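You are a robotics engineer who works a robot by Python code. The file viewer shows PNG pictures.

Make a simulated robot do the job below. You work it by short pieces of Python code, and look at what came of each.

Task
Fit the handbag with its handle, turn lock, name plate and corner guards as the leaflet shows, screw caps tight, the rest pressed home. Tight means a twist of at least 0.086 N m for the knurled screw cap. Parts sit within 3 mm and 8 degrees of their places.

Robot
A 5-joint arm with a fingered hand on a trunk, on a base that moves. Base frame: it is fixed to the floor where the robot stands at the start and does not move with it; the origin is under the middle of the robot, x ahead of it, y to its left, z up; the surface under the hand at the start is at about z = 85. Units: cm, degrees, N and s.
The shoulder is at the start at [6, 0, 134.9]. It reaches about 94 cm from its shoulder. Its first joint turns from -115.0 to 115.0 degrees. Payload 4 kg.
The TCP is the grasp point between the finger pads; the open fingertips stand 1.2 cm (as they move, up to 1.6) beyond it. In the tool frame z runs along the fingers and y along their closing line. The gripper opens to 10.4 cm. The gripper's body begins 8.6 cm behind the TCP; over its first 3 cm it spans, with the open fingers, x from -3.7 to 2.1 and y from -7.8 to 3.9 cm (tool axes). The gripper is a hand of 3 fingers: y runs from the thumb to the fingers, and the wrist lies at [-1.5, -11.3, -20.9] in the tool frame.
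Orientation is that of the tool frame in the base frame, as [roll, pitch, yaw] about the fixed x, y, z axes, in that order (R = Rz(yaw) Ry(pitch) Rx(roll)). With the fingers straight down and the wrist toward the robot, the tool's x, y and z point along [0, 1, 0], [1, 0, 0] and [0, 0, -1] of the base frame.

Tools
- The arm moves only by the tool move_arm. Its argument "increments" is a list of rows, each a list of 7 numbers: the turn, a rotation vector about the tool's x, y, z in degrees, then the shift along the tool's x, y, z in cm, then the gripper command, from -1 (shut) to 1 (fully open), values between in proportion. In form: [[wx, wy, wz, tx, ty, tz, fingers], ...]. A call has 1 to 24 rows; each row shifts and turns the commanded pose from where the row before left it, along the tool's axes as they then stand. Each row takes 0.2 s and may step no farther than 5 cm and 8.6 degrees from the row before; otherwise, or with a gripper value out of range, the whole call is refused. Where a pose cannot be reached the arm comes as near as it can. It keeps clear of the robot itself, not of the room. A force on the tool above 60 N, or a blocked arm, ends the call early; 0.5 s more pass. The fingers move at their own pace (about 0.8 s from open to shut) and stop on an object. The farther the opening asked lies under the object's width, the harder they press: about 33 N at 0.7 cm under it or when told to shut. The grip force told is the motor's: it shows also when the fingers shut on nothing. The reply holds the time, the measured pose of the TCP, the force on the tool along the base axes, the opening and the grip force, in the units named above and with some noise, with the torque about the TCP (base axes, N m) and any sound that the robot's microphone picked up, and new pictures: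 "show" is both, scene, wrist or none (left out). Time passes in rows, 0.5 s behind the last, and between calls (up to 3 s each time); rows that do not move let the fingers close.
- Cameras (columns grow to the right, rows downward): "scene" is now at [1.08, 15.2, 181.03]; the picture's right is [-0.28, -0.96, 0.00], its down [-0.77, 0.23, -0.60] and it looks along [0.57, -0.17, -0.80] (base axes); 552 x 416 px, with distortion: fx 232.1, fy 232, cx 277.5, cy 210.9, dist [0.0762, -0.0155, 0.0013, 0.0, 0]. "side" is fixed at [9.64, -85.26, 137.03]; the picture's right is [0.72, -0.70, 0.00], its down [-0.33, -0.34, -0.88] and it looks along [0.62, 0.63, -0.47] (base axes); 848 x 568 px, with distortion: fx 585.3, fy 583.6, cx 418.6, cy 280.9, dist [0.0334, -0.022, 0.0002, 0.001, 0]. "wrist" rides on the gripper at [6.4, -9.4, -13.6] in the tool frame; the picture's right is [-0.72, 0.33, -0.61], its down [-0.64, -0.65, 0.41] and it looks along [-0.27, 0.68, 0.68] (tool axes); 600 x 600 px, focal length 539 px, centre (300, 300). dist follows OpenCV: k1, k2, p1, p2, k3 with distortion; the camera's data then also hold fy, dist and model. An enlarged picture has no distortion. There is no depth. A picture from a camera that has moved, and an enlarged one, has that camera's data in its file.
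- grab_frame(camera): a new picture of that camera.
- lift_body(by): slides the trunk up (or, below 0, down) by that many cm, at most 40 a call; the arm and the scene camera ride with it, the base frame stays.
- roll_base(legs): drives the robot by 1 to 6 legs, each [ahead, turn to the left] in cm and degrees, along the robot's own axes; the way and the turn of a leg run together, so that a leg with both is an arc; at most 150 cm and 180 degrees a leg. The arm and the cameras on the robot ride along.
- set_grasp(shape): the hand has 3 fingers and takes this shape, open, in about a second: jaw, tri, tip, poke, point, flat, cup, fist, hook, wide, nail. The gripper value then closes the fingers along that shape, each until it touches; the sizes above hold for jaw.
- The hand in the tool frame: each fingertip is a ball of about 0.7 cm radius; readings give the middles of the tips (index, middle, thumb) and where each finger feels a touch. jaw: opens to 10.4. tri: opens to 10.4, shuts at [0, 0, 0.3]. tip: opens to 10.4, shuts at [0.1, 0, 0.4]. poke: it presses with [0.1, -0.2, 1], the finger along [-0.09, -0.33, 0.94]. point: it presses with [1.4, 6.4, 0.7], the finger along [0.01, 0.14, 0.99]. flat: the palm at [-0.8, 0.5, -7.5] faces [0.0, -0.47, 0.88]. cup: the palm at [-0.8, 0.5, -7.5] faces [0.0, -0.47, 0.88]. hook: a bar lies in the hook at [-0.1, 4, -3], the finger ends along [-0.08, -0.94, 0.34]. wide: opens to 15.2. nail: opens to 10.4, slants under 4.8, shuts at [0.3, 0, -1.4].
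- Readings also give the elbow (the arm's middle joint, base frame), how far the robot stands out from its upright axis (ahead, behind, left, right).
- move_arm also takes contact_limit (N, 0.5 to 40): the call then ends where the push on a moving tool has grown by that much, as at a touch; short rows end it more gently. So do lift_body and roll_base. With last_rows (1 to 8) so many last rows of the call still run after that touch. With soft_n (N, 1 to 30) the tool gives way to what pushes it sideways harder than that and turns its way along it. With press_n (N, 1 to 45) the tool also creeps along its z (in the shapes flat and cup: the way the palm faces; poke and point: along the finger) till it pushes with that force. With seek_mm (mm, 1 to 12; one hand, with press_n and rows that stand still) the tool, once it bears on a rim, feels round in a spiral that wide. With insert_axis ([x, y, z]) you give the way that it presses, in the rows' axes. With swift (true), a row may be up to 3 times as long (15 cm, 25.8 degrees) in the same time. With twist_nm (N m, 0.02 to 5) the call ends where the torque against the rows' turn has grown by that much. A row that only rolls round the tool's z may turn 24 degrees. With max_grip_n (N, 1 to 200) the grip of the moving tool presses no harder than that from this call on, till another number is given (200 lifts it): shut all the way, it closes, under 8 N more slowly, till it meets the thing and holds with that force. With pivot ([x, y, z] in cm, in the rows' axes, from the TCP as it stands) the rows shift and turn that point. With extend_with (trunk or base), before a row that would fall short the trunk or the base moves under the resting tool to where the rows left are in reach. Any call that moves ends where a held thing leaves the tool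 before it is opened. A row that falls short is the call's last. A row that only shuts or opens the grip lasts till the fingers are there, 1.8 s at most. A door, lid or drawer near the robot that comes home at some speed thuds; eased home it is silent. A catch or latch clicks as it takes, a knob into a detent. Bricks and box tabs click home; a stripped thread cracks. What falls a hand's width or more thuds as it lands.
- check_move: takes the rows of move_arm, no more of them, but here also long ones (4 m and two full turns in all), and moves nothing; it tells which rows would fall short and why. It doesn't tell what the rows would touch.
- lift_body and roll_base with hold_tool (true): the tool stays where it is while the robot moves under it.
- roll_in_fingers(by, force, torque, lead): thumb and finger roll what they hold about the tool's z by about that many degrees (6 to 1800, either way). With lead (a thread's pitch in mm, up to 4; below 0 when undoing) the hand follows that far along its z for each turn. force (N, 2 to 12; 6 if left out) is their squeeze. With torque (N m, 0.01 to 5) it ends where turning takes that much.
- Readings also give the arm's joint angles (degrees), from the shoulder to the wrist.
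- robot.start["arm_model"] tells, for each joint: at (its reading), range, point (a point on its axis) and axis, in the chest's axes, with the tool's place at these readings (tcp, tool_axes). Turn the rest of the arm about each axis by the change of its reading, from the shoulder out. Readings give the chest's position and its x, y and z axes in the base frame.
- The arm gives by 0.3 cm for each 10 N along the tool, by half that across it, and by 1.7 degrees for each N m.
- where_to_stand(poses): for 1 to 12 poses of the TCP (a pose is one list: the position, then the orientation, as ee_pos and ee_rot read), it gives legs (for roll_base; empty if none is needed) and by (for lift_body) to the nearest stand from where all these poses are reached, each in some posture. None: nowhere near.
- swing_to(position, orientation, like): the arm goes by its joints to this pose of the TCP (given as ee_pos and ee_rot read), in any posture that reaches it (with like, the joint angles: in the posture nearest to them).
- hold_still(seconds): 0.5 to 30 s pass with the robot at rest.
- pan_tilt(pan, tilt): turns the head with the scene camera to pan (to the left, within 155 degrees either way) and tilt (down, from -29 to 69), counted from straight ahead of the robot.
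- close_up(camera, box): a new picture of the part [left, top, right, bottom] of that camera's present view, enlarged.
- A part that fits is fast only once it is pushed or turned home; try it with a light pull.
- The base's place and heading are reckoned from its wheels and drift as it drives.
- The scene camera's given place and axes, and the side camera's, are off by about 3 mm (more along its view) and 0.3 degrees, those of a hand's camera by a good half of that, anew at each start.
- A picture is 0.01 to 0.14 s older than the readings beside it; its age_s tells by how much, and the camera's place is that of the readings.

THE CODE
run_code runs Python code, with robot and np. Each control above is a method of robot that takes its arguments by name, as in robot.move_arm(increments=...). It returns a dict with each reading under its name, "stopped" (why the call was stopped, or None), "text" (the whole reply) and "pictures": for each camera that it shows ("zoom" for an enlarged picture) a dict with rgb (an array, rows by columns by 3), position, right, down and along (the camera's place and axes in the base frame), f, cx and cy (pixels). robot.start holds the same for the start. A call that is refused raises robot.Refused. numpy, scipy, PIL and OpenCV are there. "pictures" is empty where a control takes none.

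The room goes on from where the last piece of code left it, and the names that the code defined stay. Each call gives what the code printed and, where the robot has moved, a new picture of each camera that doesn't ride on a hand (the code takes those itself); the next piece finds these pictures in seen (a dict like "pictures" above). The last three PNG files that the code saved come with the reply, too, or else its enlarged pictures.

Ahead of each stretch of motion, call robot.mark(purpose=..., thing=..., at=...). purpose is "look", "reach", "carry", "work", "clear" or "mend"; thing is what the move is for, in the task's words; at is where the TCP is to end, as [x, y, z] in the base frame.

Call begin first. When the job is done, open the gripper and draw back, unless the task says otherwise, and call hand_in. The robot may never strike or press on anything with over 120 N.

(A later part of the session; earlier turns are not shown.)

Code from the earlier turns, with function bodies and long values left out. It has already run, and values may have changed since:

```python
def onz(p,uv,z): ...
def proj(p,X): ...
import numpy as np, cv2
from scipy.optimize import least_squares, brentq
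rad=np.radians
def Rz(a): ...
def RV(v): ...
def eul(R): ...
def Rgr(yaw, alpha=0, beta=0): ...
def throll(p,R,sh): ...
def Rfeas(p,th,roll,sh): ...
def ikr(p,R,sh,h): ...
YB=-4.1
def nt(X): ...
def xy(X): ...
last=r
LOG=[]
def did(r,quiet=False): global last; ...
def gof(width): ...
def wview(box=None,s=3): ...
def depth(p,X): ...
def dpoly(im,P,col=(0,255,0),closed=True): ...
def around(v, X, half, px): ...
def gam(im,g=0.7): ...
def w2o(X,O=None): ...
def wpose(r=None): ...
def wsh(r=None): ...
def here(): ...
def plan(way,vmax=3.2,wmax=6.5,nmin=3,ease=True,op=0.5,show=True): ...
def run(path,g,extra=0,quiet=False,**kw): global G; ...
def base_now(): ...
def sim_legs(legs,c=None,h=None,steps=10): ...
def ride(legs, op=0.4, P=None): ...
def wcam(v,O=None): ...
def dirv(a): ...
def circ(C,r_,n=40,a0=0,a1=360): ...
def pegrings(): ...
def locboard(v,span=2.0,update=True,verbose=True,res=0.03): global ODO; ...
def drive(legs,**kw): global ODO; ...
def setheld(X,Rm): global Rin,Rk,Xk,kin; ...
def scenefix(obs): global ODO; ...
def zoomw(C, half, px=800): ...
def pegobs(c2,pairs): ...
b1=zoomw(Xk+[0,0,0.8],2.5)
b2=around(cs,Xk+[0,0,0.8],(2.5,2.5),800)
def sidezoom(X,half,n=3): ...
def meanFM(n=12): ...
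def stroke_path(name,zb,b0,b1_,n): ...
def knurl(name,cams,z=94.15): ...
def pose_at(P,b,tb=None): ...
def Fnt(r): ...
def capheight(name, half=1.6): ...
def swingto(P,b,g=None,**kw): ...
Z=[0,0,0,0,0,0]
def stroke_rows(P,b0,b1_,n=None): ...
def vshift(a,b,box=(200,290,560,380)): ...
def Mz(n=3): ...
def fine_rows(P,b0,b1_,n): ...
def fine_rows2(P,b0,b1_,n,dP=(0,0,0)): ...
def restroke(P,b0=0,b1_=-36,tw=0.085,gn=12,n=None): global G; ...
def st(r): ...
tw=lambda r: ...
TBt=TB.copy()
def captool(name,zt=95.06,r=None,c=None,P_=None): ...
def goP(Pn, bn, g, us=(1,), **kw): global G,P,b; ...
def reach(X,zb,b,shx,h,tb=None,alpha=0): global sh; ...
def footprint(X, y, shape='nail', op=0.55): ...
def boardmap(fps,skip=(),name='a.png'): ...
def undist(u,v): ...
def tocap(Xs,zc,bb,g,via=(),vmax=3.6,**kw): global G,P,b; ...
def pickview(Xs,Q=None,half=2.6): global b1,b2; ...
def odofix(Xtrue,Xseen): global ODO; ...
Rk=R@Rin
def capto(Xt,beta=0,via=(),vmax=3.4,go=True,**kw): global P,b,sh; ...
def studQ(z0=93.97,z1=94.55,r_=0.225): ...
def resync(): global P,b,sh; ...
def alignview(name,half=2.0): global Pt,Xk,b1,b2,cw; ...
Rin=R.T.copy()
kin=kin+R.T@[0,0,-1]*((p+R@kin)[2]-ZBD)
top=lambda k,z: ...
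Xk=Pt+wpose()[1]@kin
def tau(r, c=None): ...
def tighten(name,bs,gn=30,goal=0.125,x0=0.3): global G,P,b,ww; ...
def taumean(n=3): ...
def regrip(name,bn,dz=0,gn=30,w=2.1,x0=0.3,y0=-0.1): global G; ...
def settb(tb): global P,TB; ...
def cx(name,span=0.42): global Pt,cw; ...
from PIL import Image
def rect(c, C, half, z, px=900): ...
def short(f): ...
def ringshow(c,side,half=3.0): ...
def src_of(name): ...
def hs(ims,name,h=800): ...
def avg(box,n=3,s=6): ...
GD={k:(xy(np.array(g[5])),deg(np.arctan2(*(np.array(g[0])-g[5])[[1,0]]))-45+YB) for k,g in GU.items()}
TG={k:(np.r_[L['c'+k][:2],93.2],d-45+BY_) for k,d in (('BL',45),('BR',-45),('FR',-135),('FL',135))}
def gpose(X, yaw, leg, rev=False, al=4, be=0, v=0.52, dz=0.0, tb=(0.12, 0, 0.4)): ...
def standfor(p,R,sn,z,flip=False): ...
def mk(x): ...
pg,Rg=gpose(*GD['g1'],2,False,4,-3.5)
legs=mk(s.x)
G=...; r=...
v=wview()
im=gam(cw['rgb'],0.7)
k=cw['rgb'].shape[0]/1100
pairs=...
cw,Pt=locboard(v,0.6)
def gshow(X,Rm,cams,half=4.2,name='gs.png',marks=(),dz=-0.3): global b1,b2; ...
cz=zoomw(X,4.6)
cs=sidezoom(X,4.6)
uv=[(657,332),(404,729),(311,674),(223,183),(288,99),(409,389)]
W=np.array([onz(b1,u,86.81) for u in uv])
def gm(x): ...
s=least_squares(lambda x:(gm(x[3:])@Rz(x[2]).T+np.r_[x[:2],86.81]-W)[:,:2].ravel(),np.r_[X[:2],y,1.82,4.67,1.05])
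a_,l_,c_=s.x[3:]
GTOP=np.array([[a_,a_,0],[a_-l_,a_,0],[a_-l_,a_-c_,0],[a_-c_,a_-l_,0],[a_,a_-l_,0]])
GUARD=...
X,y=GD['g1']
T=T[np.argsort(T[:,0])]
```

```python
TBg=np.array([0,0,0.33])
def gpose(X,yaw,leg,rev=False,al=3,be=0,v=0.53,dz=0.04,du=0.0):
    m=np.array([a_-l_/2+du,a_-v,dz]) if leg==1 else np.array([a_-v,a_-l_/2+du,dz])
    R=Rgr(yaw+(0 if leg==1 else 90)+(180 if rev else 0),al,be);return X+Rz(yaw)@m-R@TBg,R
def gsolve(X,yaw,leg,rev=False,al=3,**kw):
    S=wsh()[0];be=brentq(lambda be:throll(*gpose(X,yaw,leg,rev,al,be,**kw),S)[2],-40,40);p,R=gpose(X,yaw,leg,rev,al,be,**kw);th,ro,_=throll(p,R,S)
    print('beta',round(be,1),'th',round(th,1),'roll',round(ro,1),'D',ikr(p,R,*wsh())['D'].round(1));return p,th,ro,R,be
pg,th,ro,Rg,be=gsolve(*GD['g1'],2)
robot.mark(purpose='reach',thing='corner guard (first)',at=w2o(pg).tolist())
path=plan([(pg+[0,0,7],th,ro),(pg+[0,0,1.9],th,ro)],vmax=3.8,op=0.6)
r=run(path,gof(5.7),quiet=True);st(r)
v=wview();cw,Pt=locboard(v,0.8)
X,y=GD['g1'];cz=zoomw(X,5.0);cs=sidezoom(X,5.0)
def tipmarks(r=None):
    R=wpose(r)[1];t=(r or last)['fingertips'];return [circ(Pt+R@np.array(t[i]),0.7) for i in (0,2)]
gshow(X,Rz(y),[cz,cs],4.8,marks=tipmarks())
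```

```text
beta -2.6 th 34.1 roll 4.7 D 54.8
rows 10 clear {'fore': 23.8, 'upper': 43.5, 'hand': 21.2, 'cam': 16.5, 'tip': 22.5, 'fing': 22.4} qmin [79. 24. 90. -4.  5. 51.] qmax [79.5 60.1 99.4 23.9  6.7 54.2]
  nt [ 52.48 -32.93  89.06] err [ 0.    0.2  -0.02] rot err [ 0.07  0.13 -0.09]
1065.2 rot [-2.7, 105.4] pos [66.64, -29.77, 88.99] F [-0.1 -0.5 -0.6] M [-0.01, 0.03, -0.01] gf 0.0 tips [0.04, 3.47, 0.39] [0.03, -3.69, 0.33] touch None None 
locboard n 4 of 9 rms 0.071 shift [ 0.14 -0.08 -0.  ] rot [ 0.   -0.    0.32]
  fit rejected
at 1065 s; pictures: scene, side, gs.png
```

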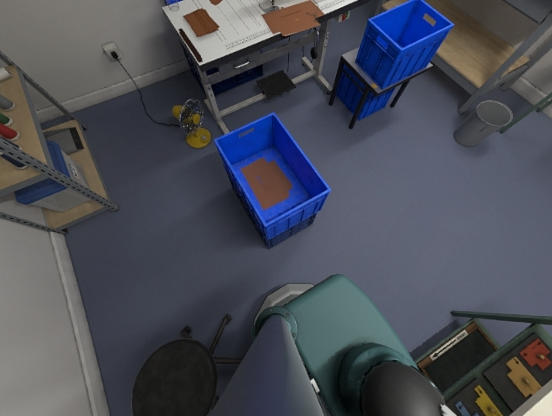

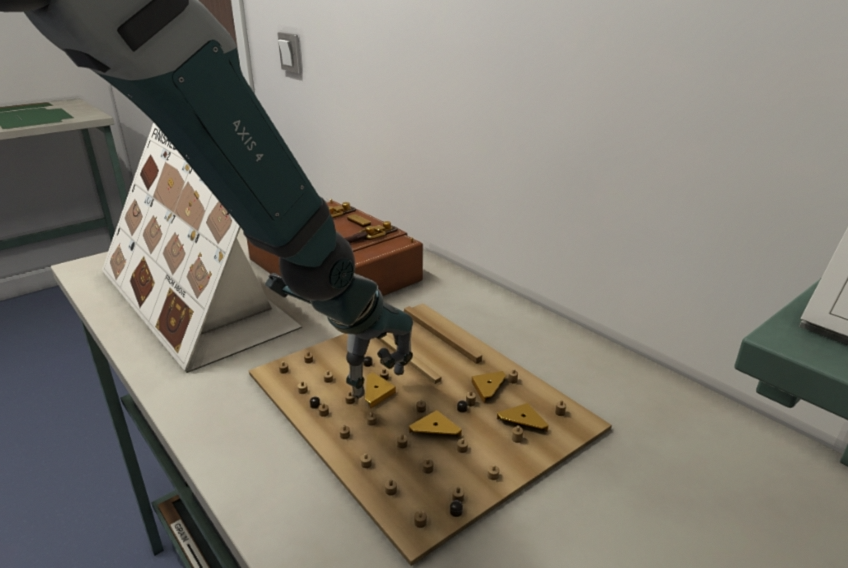

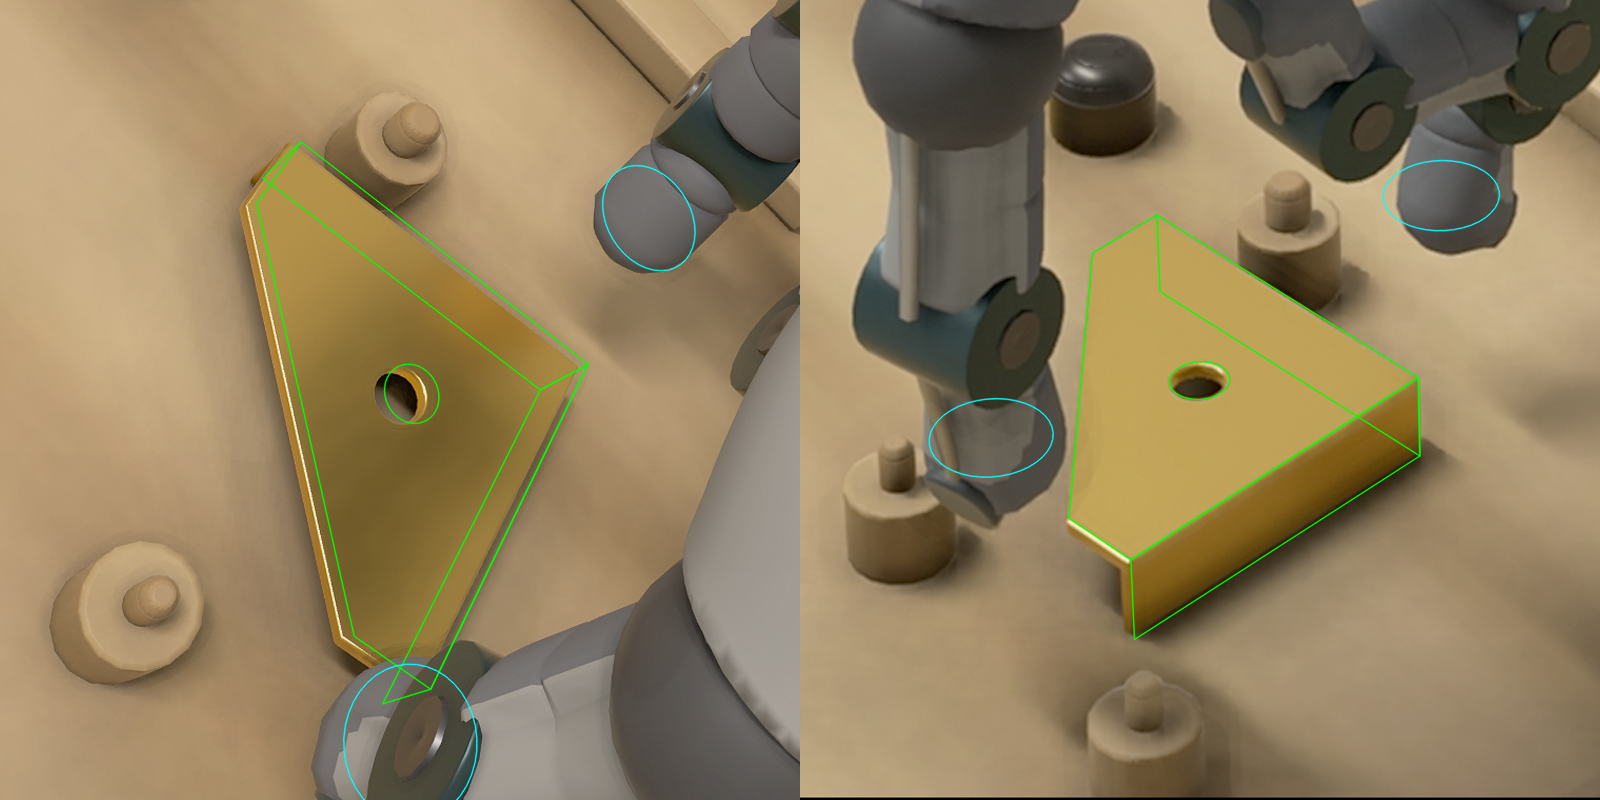

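```python
GP={'c':GTOP[0],'e1':GTOP[1],'k1':GTOP[2],'k2':GTOP[3],'e2':GTOP[4],'h':np.zeros(3),'cb':GTOP[0]-[0,0,1.18],'e1b':GTOP[1]-[0,0,1.18],'e2b':GTOP[4]-[0,0,1.18]}
def gfit(X,Rm,obs,sz=0.1,st_=0.01):
    # obs: (camera,{name:pixel}); prior sigmas for z (cm) and tilt (deg)
    def res(x):
        M=RV(x[3:])@Rm;o=[(proj(c,M@GP[k]+X+x[:3])-uv)*depth(c,X)/c['f']/0.025 for c,d in obs for k,uv in d.items()]
        return np.concatenate(o+[[x[2]/sz],x[3:5]/st_,x[:2]/3,[x[5]/20]])
    s=least_squares(res,np.zeros(6),loss='soft_l1',diff_step=1e-4);X2=X+s.x[:3];R2=RV(s.x[3:])@Rm
    print('gfit',(s.fun[:-6]*0.025).round(2),'moved',nt(s.x[:3]),'rot',nt(s.x[3:]),'->',nt(X2));return X2,R2
Xs_,Rs_=gfit(X,Rz(y),[(b1,{'c':(577,367),'e2':(292,142),'k2':(241,207),'k1':(340,639),'h':(402,394)})])
print(nt(wpose()[0]),nt(Pt),nt(pg))
```

```text
gfit [-0.36  0.01 -0.74  1.69  0.01  0.01  1.92 -6.89  0.45 -2.16] moved [ 3.3   0.87 -1.56] rot [ -0.     0.   -66.22] -> [ 56.08 -30.88  85.25]
[ 52.48 -32.93  89.06] [ 52.48 -32.93  89.06] [ 52.47 -33.12  87.18]
at 1065 s; pictures: none, as the robot has not moved
```

```python
Xs_,Rs_=gfit(X,Rz(y),[(b1,{'c':(577,367),'e1':(292,142),'k1':(241,207),'k2':(340,639),'h':(402,394)})])
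```

```text
gfit [ 0.01 -0.   -0.03  0.01  0.05 -0.03  0.    0.   -0.02  0.02] moved [-0.11  0.09 -0.02] rot [-0.   -0.   -0.17] -> [ 52.66 -31.66  86.79]
at 1065 s; pictures: none, as the robot has not moved
```

```python
odofix(X,Xs_)
pg,th,ro,Rg,be=gsolve(*GD['g1'],2)
path=plan([(pg+[0,0,1.0],th,ro),(pg,th,ro)],vmax=0.8,op=0.6,show=False)
r=run(path,G,quiet=True,contact_limit=2.0);st(r)
v=wview();cw=wcam(v);Pt=wpose()[0]
cz=zoomw(X,5.0);cs=sidezoom(X,5.0)
gshow(X,Rz(y),[cz,cs],4.8,marks=tipmarks())
```

```text
odo shift [ 0.11 -0.09  0.  ]
beta -2.7 th 34.1 roll 4.7 D 54.8
  nt [ 52.41 -33.21  87.18] err [-0.06 -0.09  0.  ] rot err [ 0.03  0.09 -0.06]
1066.6 rot [-2.7, 105.5] pos [66.51, -30.03, 87.14] F [0.4 0.3 0.6] M [0.0, 0.0, 0.04] gf 0.0 tips [-0.04, 3.67, 0.44] [0.03, -3.69, 0.33] touch [[0.35, 3.91, 1.23], None, None] None
at 1067 s; pictures: scene, side, gs.png
```

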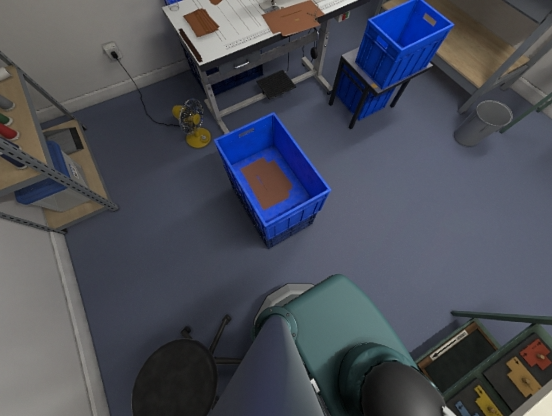

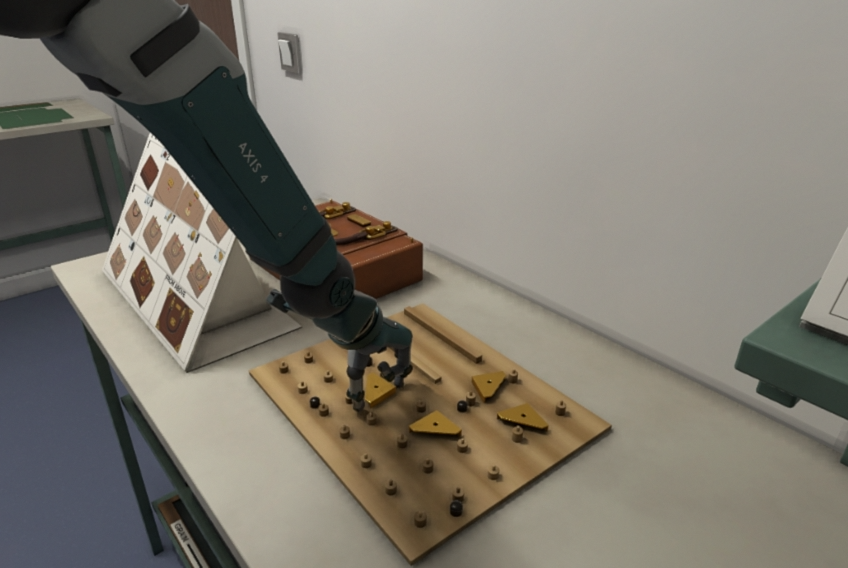

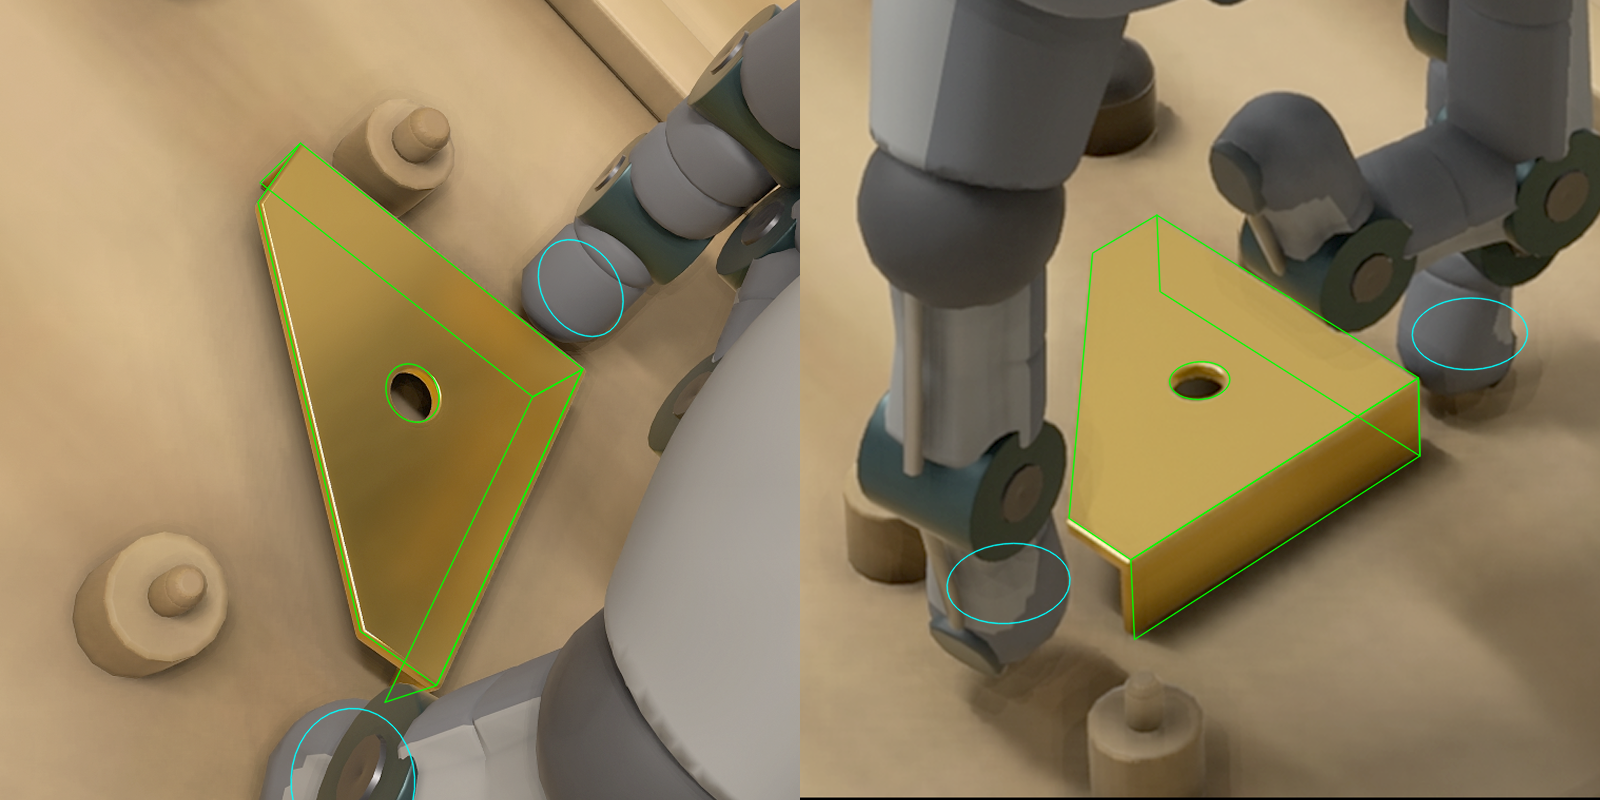

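```python
R=wpose()[1]
r=did(robot.move_arm(increments=[[0,0,0,*map(float,R.T@[0,0,0.06]),gof(5.0)],Z+[-1]],max_grip_n=6),True);G=-1;st(r);print(r['gripper_width'])
v=wview();cw=wcam(v);Pt=wpose()[0]
cz=zoomw(X,5.0);cs=sidezoom(X,5.0)
gshow(X,Rz(y),[cz,cs],4.8,marks=tipmarks())
```

```text
1067.7 rot [-2.7, 105.5] pos [66.51, -30.04, 87.14] F [-0.7  0.3  1.8] M [0.01, -0.03, 0.02] gf 6.1 tips [0.03, 2.8, 0.36] [-0.04, -2.94, 0.25] touch [[-0.08, 2.36, 0.45], None, [-0.01, -2.38, 0.38]] None 
4.26
at 1068 s; pictures: scene, side, gs.png
```

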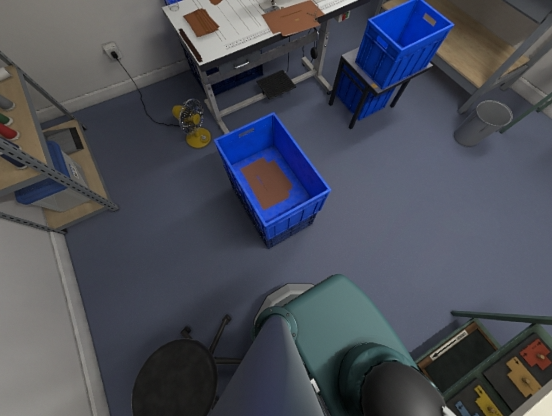

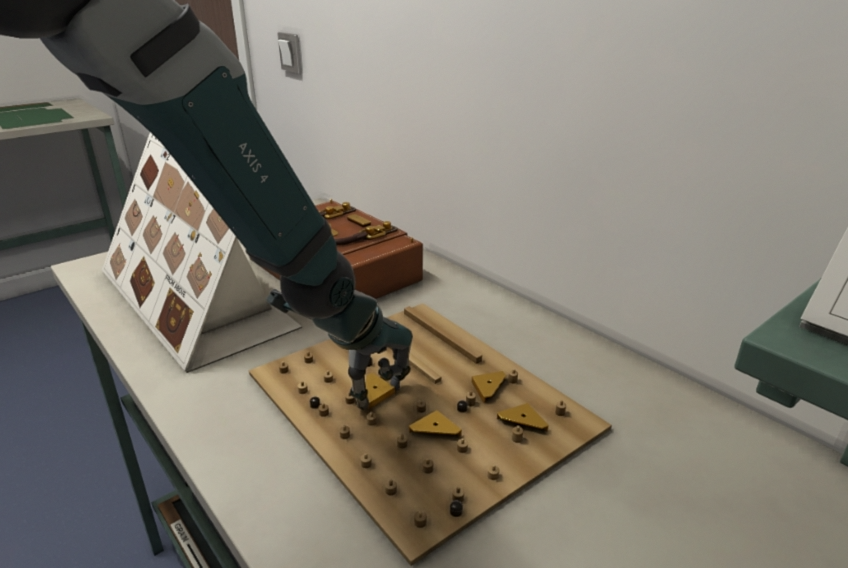

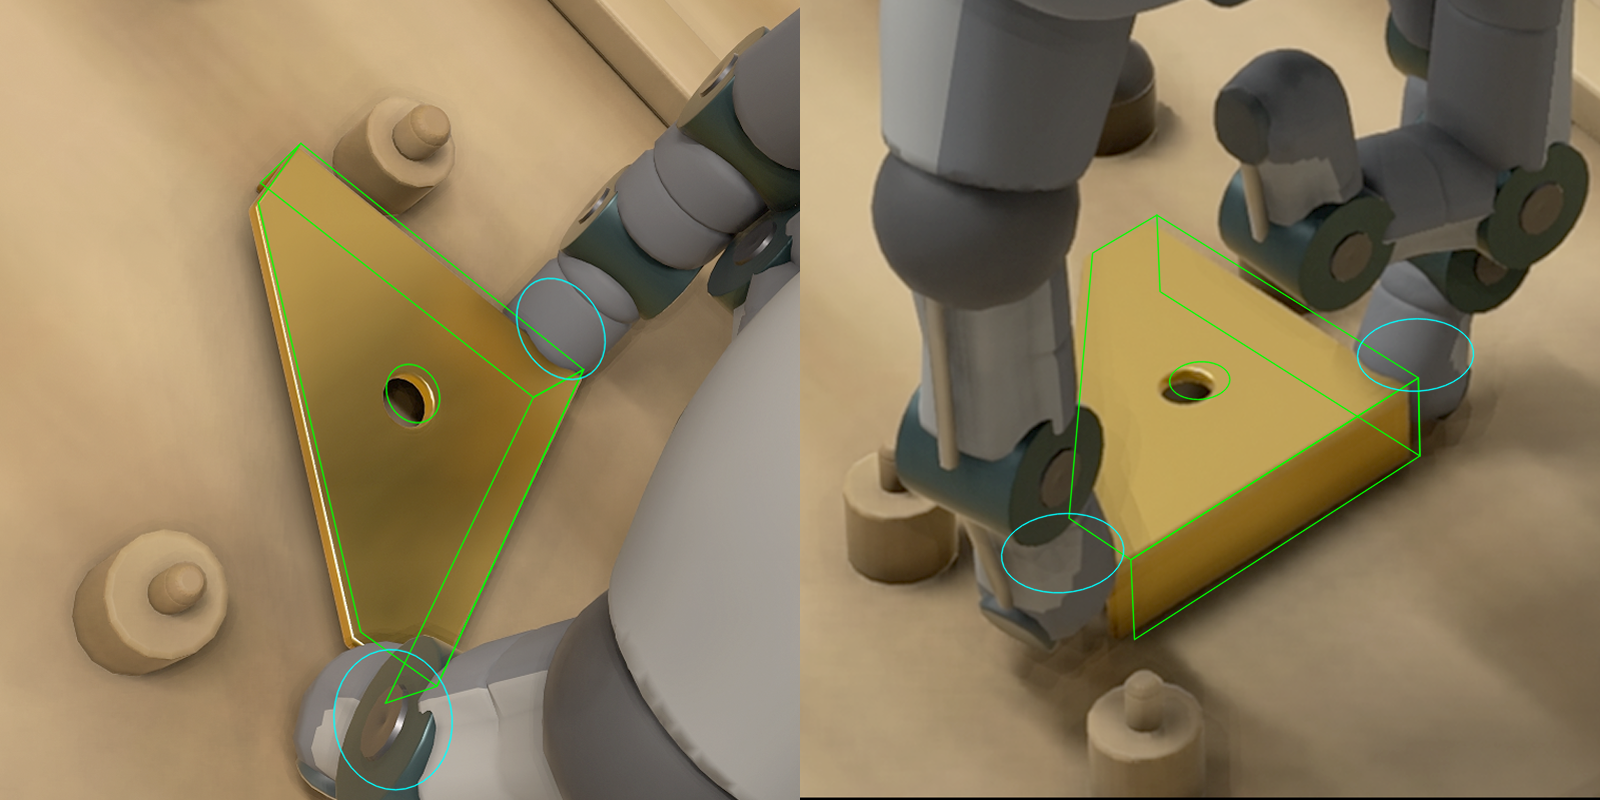

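```python
Xh,Rh=gfit(X,Rz(y),[(b1,{'c':(578,375),'e1':(297,148),'k1':(250,210),'k2':(346,643),'h':(407,399)})],sz=0.05)
setheld(Xh,Rh)
def placeline(T,flip=False,sn=6.2,z=126):
    Rd=Rz(T[1])@Rin.T;pd=T[0]+[0,0,0.45]-Rd@kin;S,k,cl=standfor(pd,Rd,sn,z,flip);print('stand',S.round(1),'az',round(k['az']-YB,1),'D',k['D'].round(1),'q',k['q'].round(0));return S,pd,Rd
def legs_in(S,hend=0.0):
    c0,h0=base_now();tgt=np.array([S[0]-6*np.cos(rad(hend)),S[1]-6*np.sin(rad(hend))])
    mk=lambda x:[[x[0],0],[x[1],hend-h0]]
    s=least_squares(lambda x:sim_legs(mk(x),steps=30)[-1][0]-tgt,[20,14]);return mk(s.x)
S,pd,Rd=placeline(TG['BR']);legs=legs_in(S)
p0,th0,ro0=here();sh=wsh()[0]
pl=sh+(p0-sh)*[1,1,0]*(46/np.hypot(*(p0-sh)[:2]));pl[2]=103
path=plan([(p0+[0,0,2.5],th0,ro0),(p0*0.6+pl*0.4+[0,0,3.5],th0,ro0),(pl,th0,ro0)],vmax=3.0,op=0.5)
q,Rq,shq,hq=ride(legs,0.5,path[-1])
```

```text
gfit [-0.01  0.04 -0.03  0.01  0.01 -0.03  0.04 -0.03 -0.02  0.02] moved [-0.16  0.01  0.02] rot [-0.   -0.   -0.59] -> [ 52.62 -31.73  86.83]
stand [  6.2 -17.4 126. ] az 4.7 D 62.8 q [-5. 67. 64. 15.  5.]
rows 10 clear {'fore': 23.8, 'upper': 43.1, 'hand': 22.0, 'cam': 16.6, 'tip': 24.2, 'fing': 23.5} qmin [80. 25. 90. -9.  5. 36.] qmax [ 80.1  60.9 130.9  -3.6   4.7  54.4]
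legs [[25.8, 0.0], [13.5, -89.5]] end base [  0.2  -17.45] 0.0 tcp [ 15.83 -62.43 103.  ] clear {'fore': 22.3, 'upper': 39.4, 'hand': 8.7, 'cam': 16.9, 'tip': 3.1, 'fing': 3.4}
at 1068 s; pictures: none, as the robot has not moved
```

```python
pl=sh+dirv(YB+2)*45;pl[2]=102
path=plan([(p0+[0,0,2.5],th0,ro0),(p0*0.6+pl*0.4+[0,0,3.5],th0,ro0),(pl,th0,ro0)],vmax=3.0,op=0.5)
q,Rq,shq,hq=ride(legs,0.5,path[-1])
robot.mark(purpose='carry',thing='corner guard (first) to the right rear corner',at=w2o(pd).tolist())
r=run(path,-1,quiet=True);st(r);print(r['gripper_width'])
def glook(half=4.8,loc=None,span=0.5,marks=(),name='gs.png'):
    global cw,Pt,Xk,Rk,cz,cs,v
    v=wview()
    if loc: cw,Pt=loc(v,span)
    else: cw=wcam(v);Pt=wpose()[0]
    R=wpose()[1];Xk=Pt+R@kin;Rk=R@Rin;print('guard at',nt(Xk),(eul(Rk)-[0,0,YB]).round(1))
    cz=zoomw(Xk,half+0.3)
    try: cs=sidezoom(Xk,half+0.3)
    except Exception as e: cs=cz
    gshow(Xk,Rk,[cz,cs],half,name,marks)
glook()
```

```text
rows 10 clear {'fore': 23.9, 'upper': 43.2, 'hand': 22.1, 'cam': 16.6, 'tip': 25.4, 'fing': 24.0} qmin [ 80.  25.  90. -12.   5.  35.] qmax [ 89.8  60.8 132.7  -3.6   4.7  54.3]
legs [[25.8, 0.0], [13.5, -89.5]] end base [  0.2  -17.45] 0.0 tcp [  8.13 -62.4  102.  ] clear {'fore': 24.3, 'upper': 39.4, 'hand': 11.9, 'cam': 18.7, 'tip': 8.4, 'fing': 8.4}
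  nt [ 36.22 -44.2  101.84] err [-0.18  0.01 -0.16] rot err [-0.1  -0.33  0.18]
1070.3 rot [-2.6, 95.5] pos [52.35, -43.47, 101.89] F [-0.4  0.3 -0.6] M [0.0, -0.01, 0.01] gf 5.9 tips [0.04, 2.26, 0.39] [0.0, -2.59, 0.37] touch [[0.0, 1.8, 0.56], None, [-0.52, -2.79, 1.12]] None 
3.41
guard at [ 36.67 -42.77 101.49] [  0.3  -0.1 -94.4]
at 1070 s; pictures: scene, side, gs.png
```

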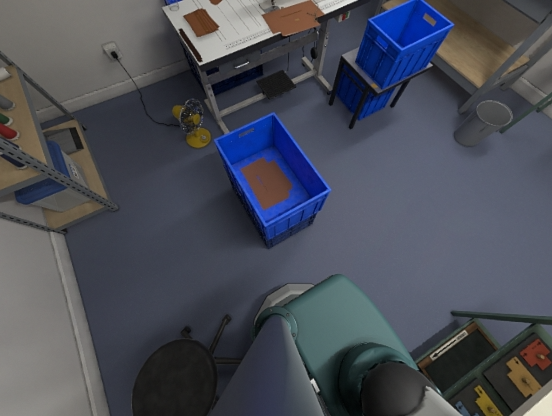

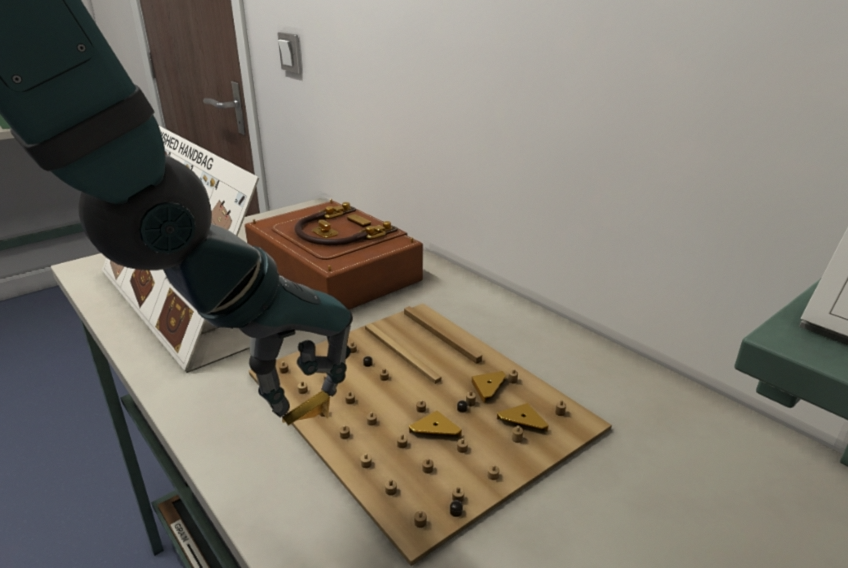

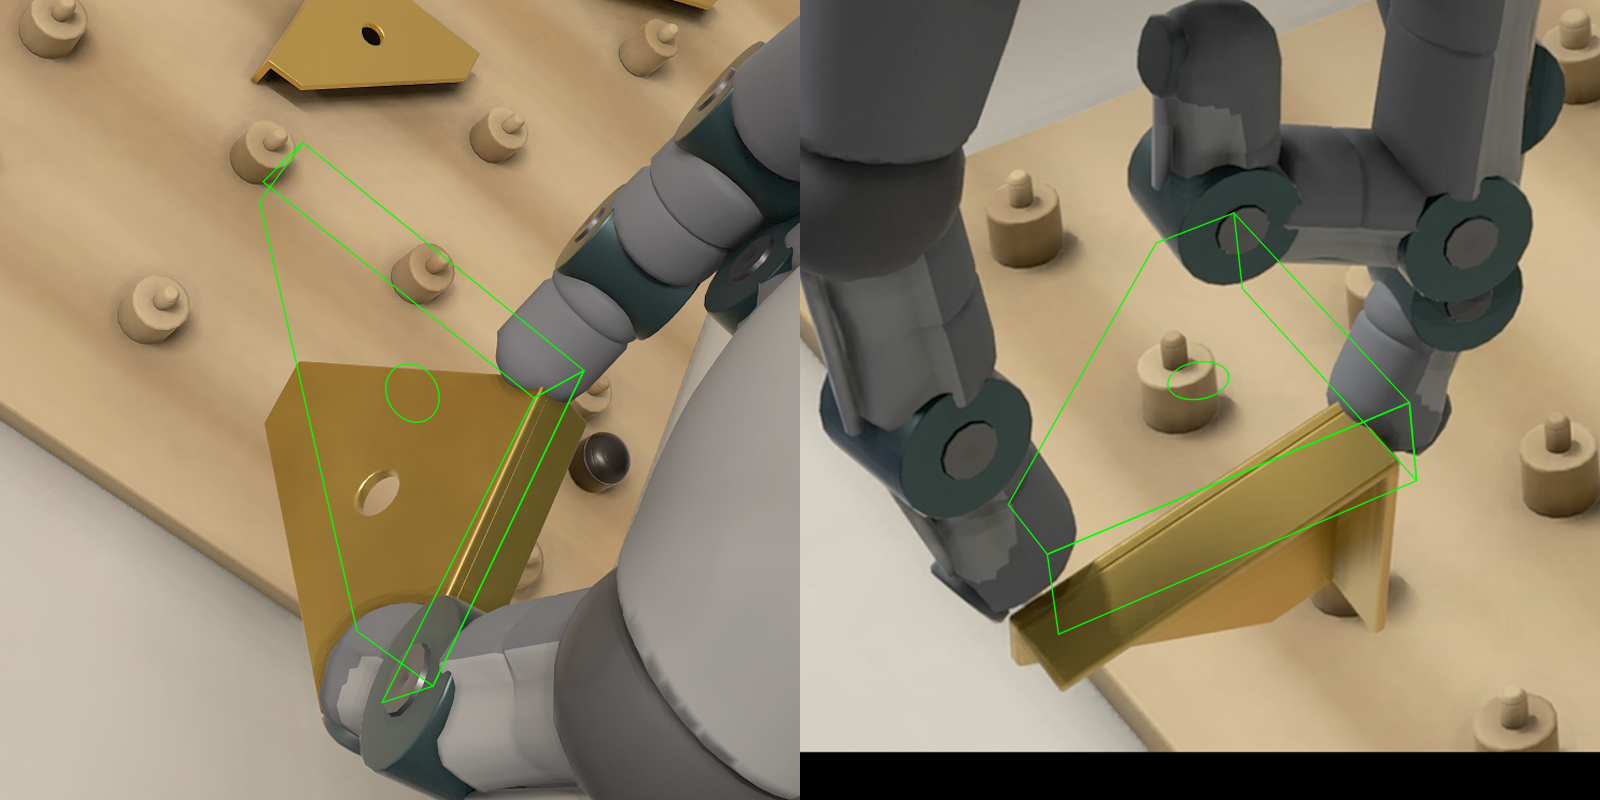

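```python
p0,th0,ro0=here()
pe=p0+xy([-0.3,0,0]);pe[2]=89.6
robot.mark(purpose='mend',thing='corner guard slipped in the pinch: set it down',at=w2o(pe-[0,0,2.5]).tolist())
path=plan([(pe,th0,ro0)],vmax=2.6,op=0.5,show=False)
r=run(path,-1,quiet=True);st(r);print(r['gripper_width'])
glook()
```

```text
nt [ 36.14 -44.13  89.72] err [0.22 0.06 0.12] rot err [ 0.03 -0.12  0.06]
1071.9 rot [-2.6, 95.5] pos [52.23, -43.42, 89.71] F [ 0.  -0.6  2.4] M [0.02, -0.07, -0.01] gf 6.3 tips [0.04, 2.26, 0.39] [0.18, -2.55, 0.37] touch [[0.0, 1.84, 0.5], None, [-0.44, -2.75, 1.06]] None 
3.5
guard at [ 36.6  -42.7   89.37] [  0.5  -0.1 -94.4]
at 1072 s; pictures: scene, side, gs.png
```

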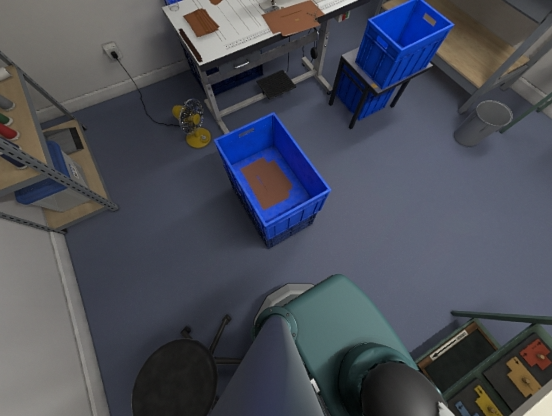

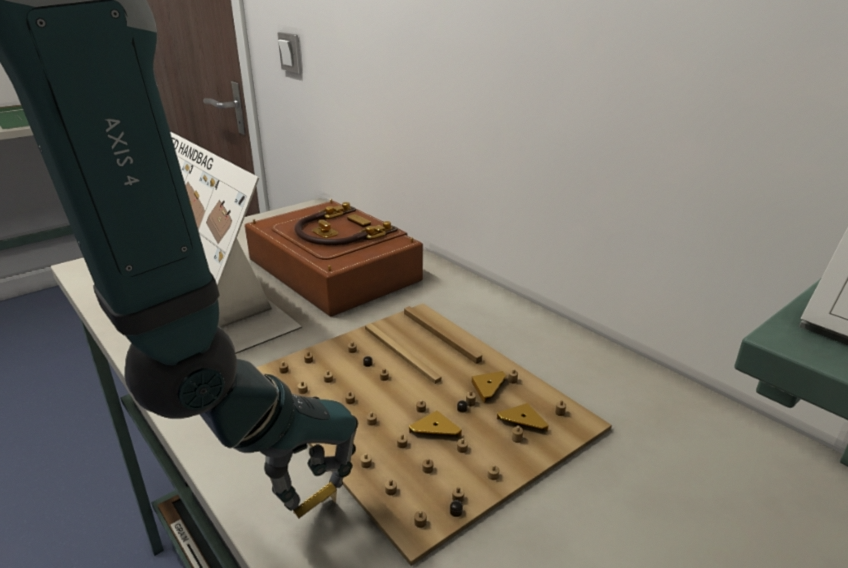

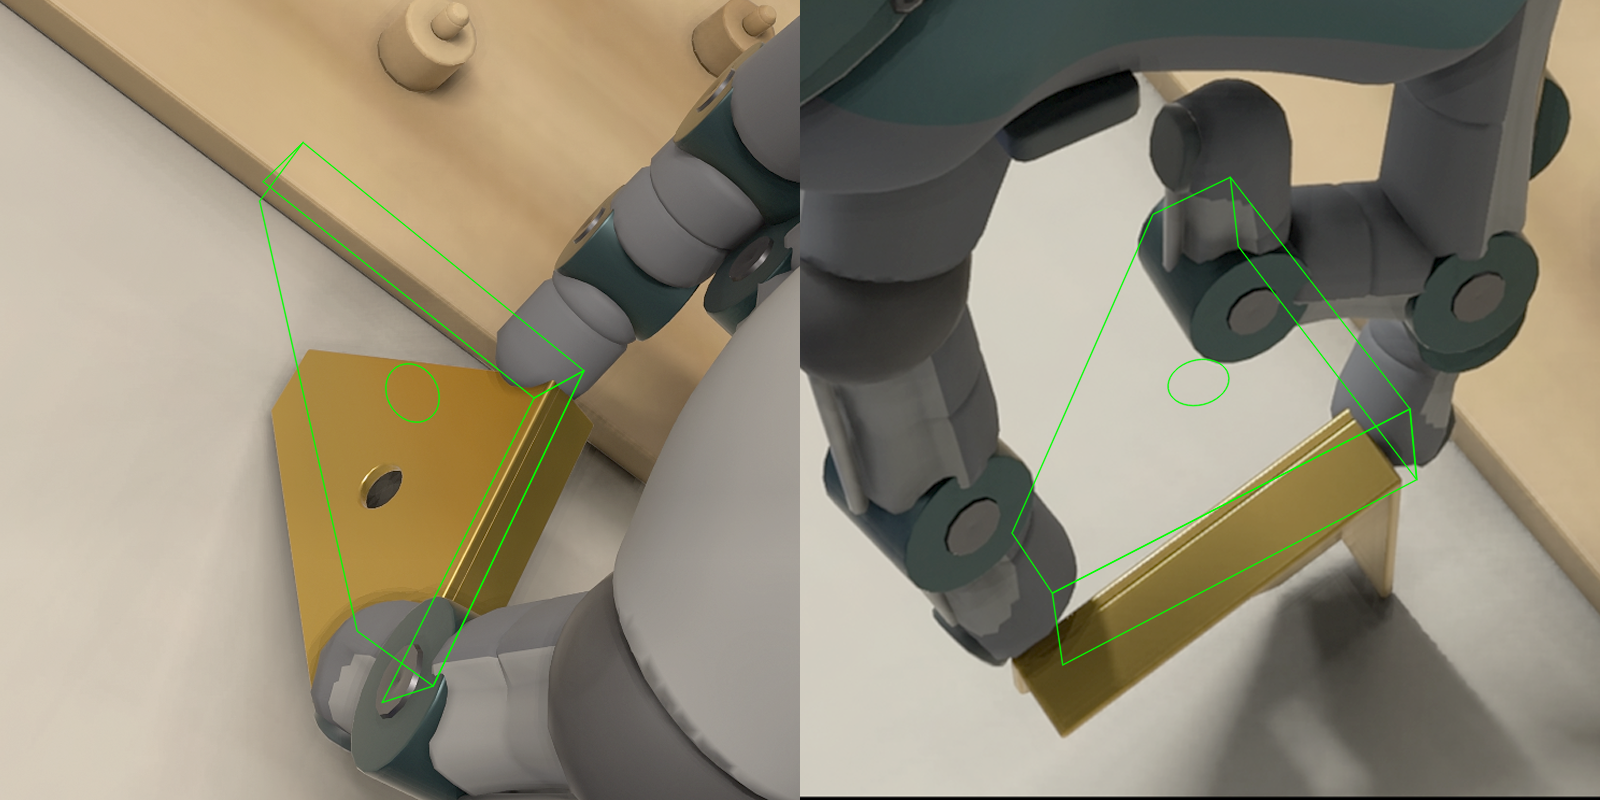

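```python
R0=RV(xy([-50,0,0]))@Rk
Xg,Rgd=gfit(Xk+xy([0,-0.8,-1.5]),R0,[(b1,{'e1':(310,350),'k1':(271,413),'h':(381,486),'c':(553,381),'cb':(592,427)}),(b2,{'c':(1350-800,411),'cb':(1399-800,482),'e1b':(1385-800,597),'e2':(1012-800,660),'e2b':(1063-800,736)})],sz=3,st_=30)
for k_,q in GP.items(): print(k_,nt(Xg+Rgd@q).round(2))
print('normal',nt(Rgd[:,2]));R=wpose()[1];print([nt(Pt+R@np.array(t)).round(2) for t in last['touch'] if t],[nt(Pt+R@np.array(t)).round(2) for t in last['fingertips']])
gshow(Xg,Rgd,[cz,cs],4.8)
```

```text
gfit [-0.01  0.03 -0.01  0.   -0.05  0.03 -0.04  0.03  0.03  0.11 -0.02 -0.1   0.08  0.02  0.2  -0.08 -0.   -0.12  0.06 -0.01] moved [-0.32  0.06 -0.36] rot [-15.25  -7.33  -1.13] -> [ 36.28 -43.44  87.51]
c [ 37.74 -44.26  89.52]
e1 [ 38.63 -42.33  85.4 ]
k1 [ 37.58 -42.3   85.18]
k2 [ 33.4  -43.69  87.64]
e2 [ 33.19 -44.13  88.59]
h [ 36.28 -43.44  87.51]
cb [ 37.81 -45.33  89.03]
e1b [ 38.7  -43.4   84.91]
e2b [ 33.26 -45.21  88.11]
normal [-0.06  0.91  0.41]
[array([ 37.95, -44.23,  89.14]), array([ 33.33, -44.33,  88.77])] [array([ 38.38, -44.22,  89.23]), array([ 36.19, -45.3 ,  95.58]), array([ 33.6 , -43.76,  89.48])]
at 1072 s; pictures: gs.png
```

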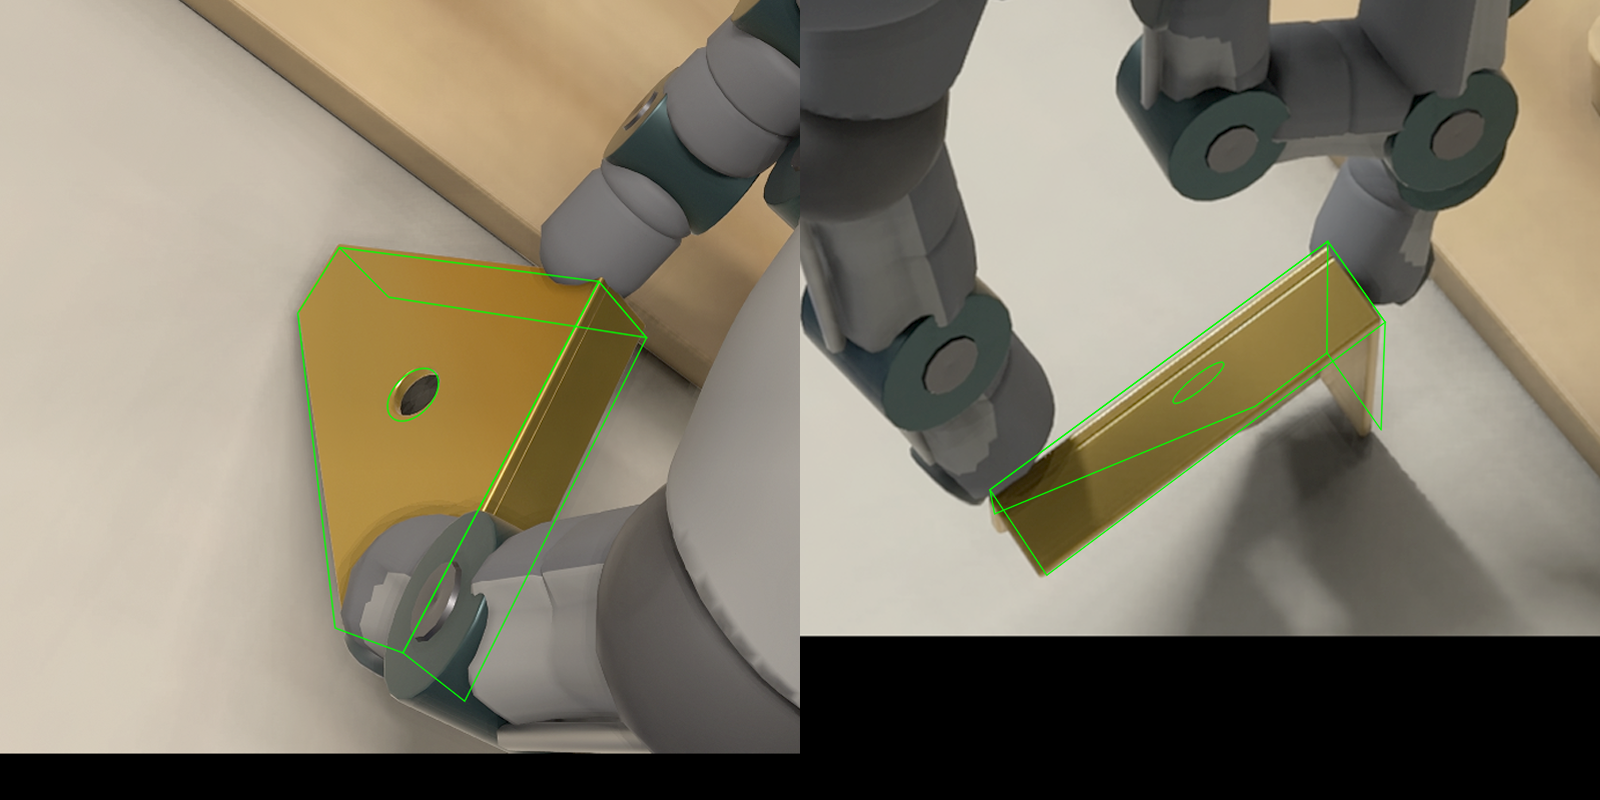

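```python
p0,th0,ro0=here();sh=wsh()[0];R0_=wpose()[1]
rr=4.2;a0=78.3;pts=[]
for a in np.linspace(a0,21,9)[1:]:
    q=p0+xy([0,-rr*(np.cos(rad(a))-np.cos(rad(a0))),rr*(np.sin(rad(a))-np.sin(rad(a0)))]);pts.append((q,Rfeas(q,th0,ro0,sh)))
print(nt(pts[-1][0]))
r=run(pts,-1,quiet=True,contact_limit=5);st(r);print(r['gripper_width'])
glook()
```

```text
[ 36.14 -47.2   87.12]
STOPPED stopped in row 4: the held thing left the tool; the commanded pose is now the measured one
  nt [ 36.07 -45.07  89.33] err [-0.07  2.13  2.22] rot err [0.05 0.03 2.64]
1073.1 rot [-2.6, 94.2] pos [52.3, -44.44, 89.28] F [-0.3 -0.5  0.3] M [0.02, 0.0, 0.01] gf 0.1 tips [-0.04, 1.5, 0.39] [-0.08, -1.71, 0.33] touch None stopped in row 4: the held thing left the tool; the commanded pose is now the measured one 
1.68
guard at [ 36.56 -43.65  88.98] [  0.4  -0.1 -95.6]
at 1074 s; pictures: scene, side, gs.png
```

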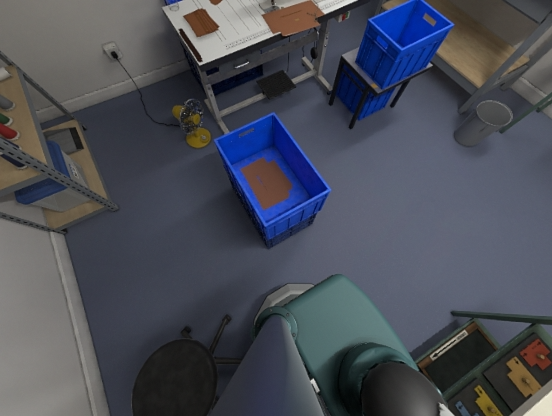

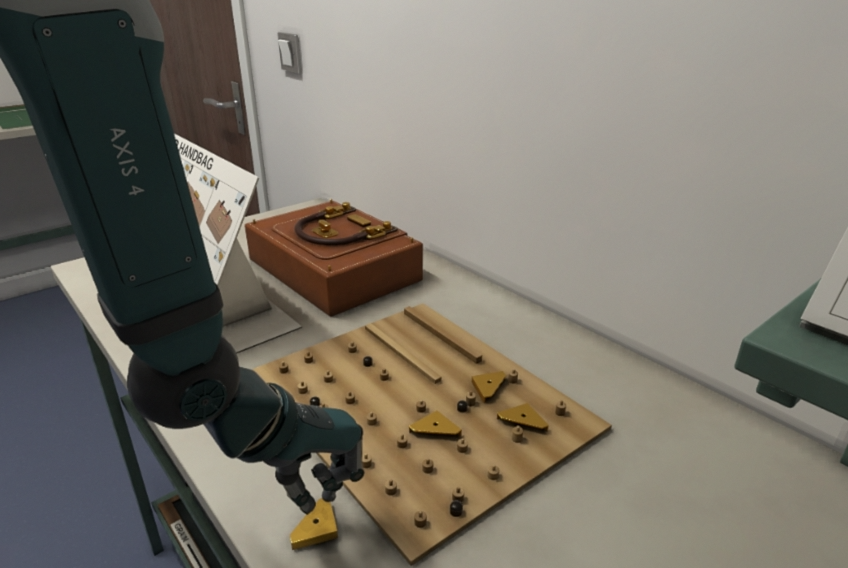

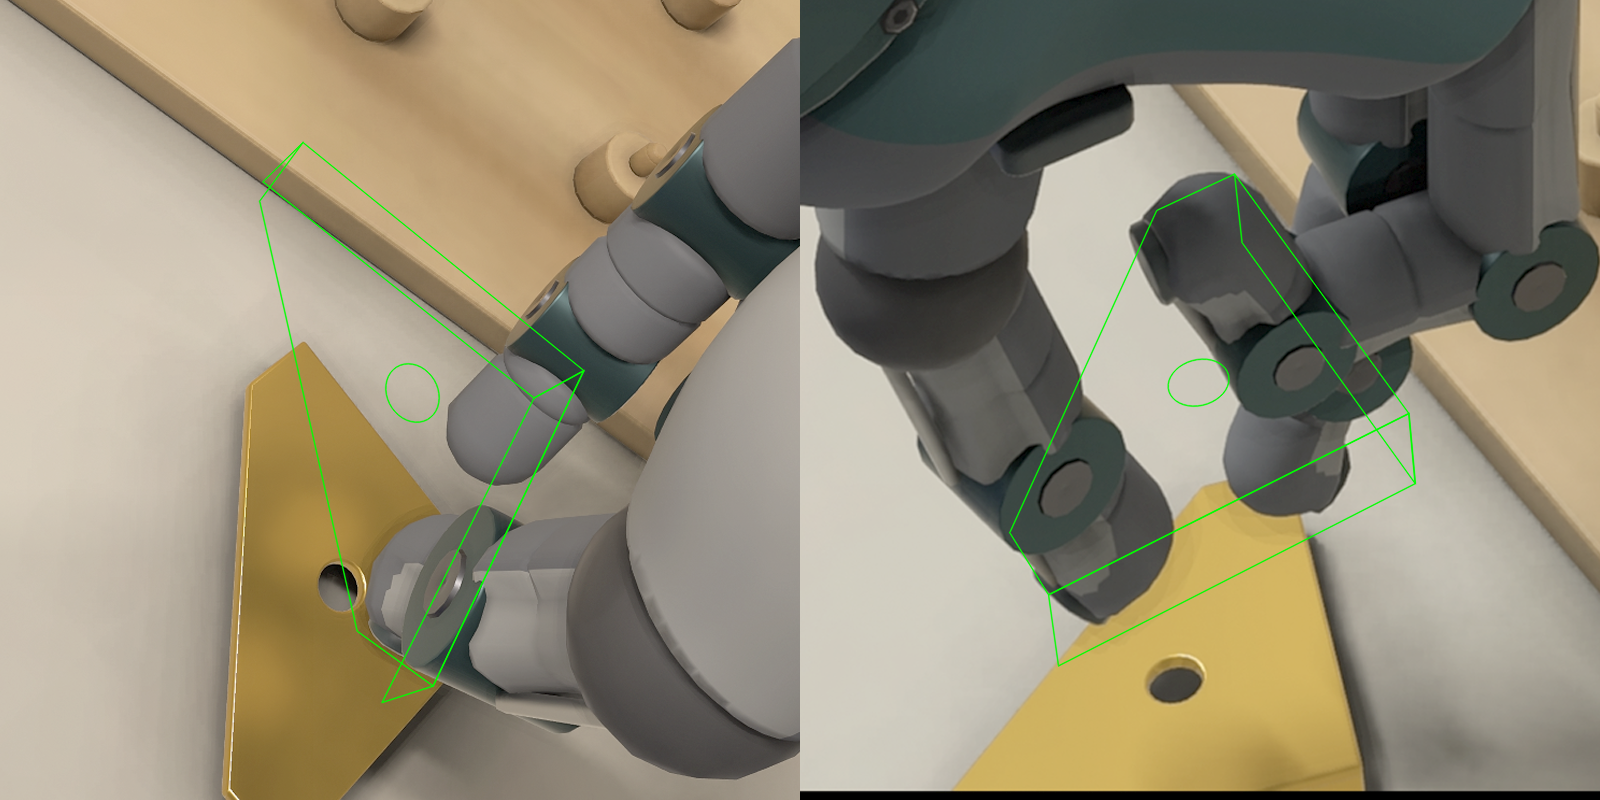

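```python
X0=xy([35.3,-45.5,86.18]);cz=zoomw(X0,5.5);cs=sidezoom(X0,5.5)
b1,b2=cz,cs
hs([gam(cz['rgb'],0.7),gam(cs['rgb'],0.7)],'gs.png',800);print(cz['rgb'].shape,cs['rgb'].shape)
```

```text
(800, 800, 3) (800, 800, 3)
at 1074 s; pictures: gs.png
```

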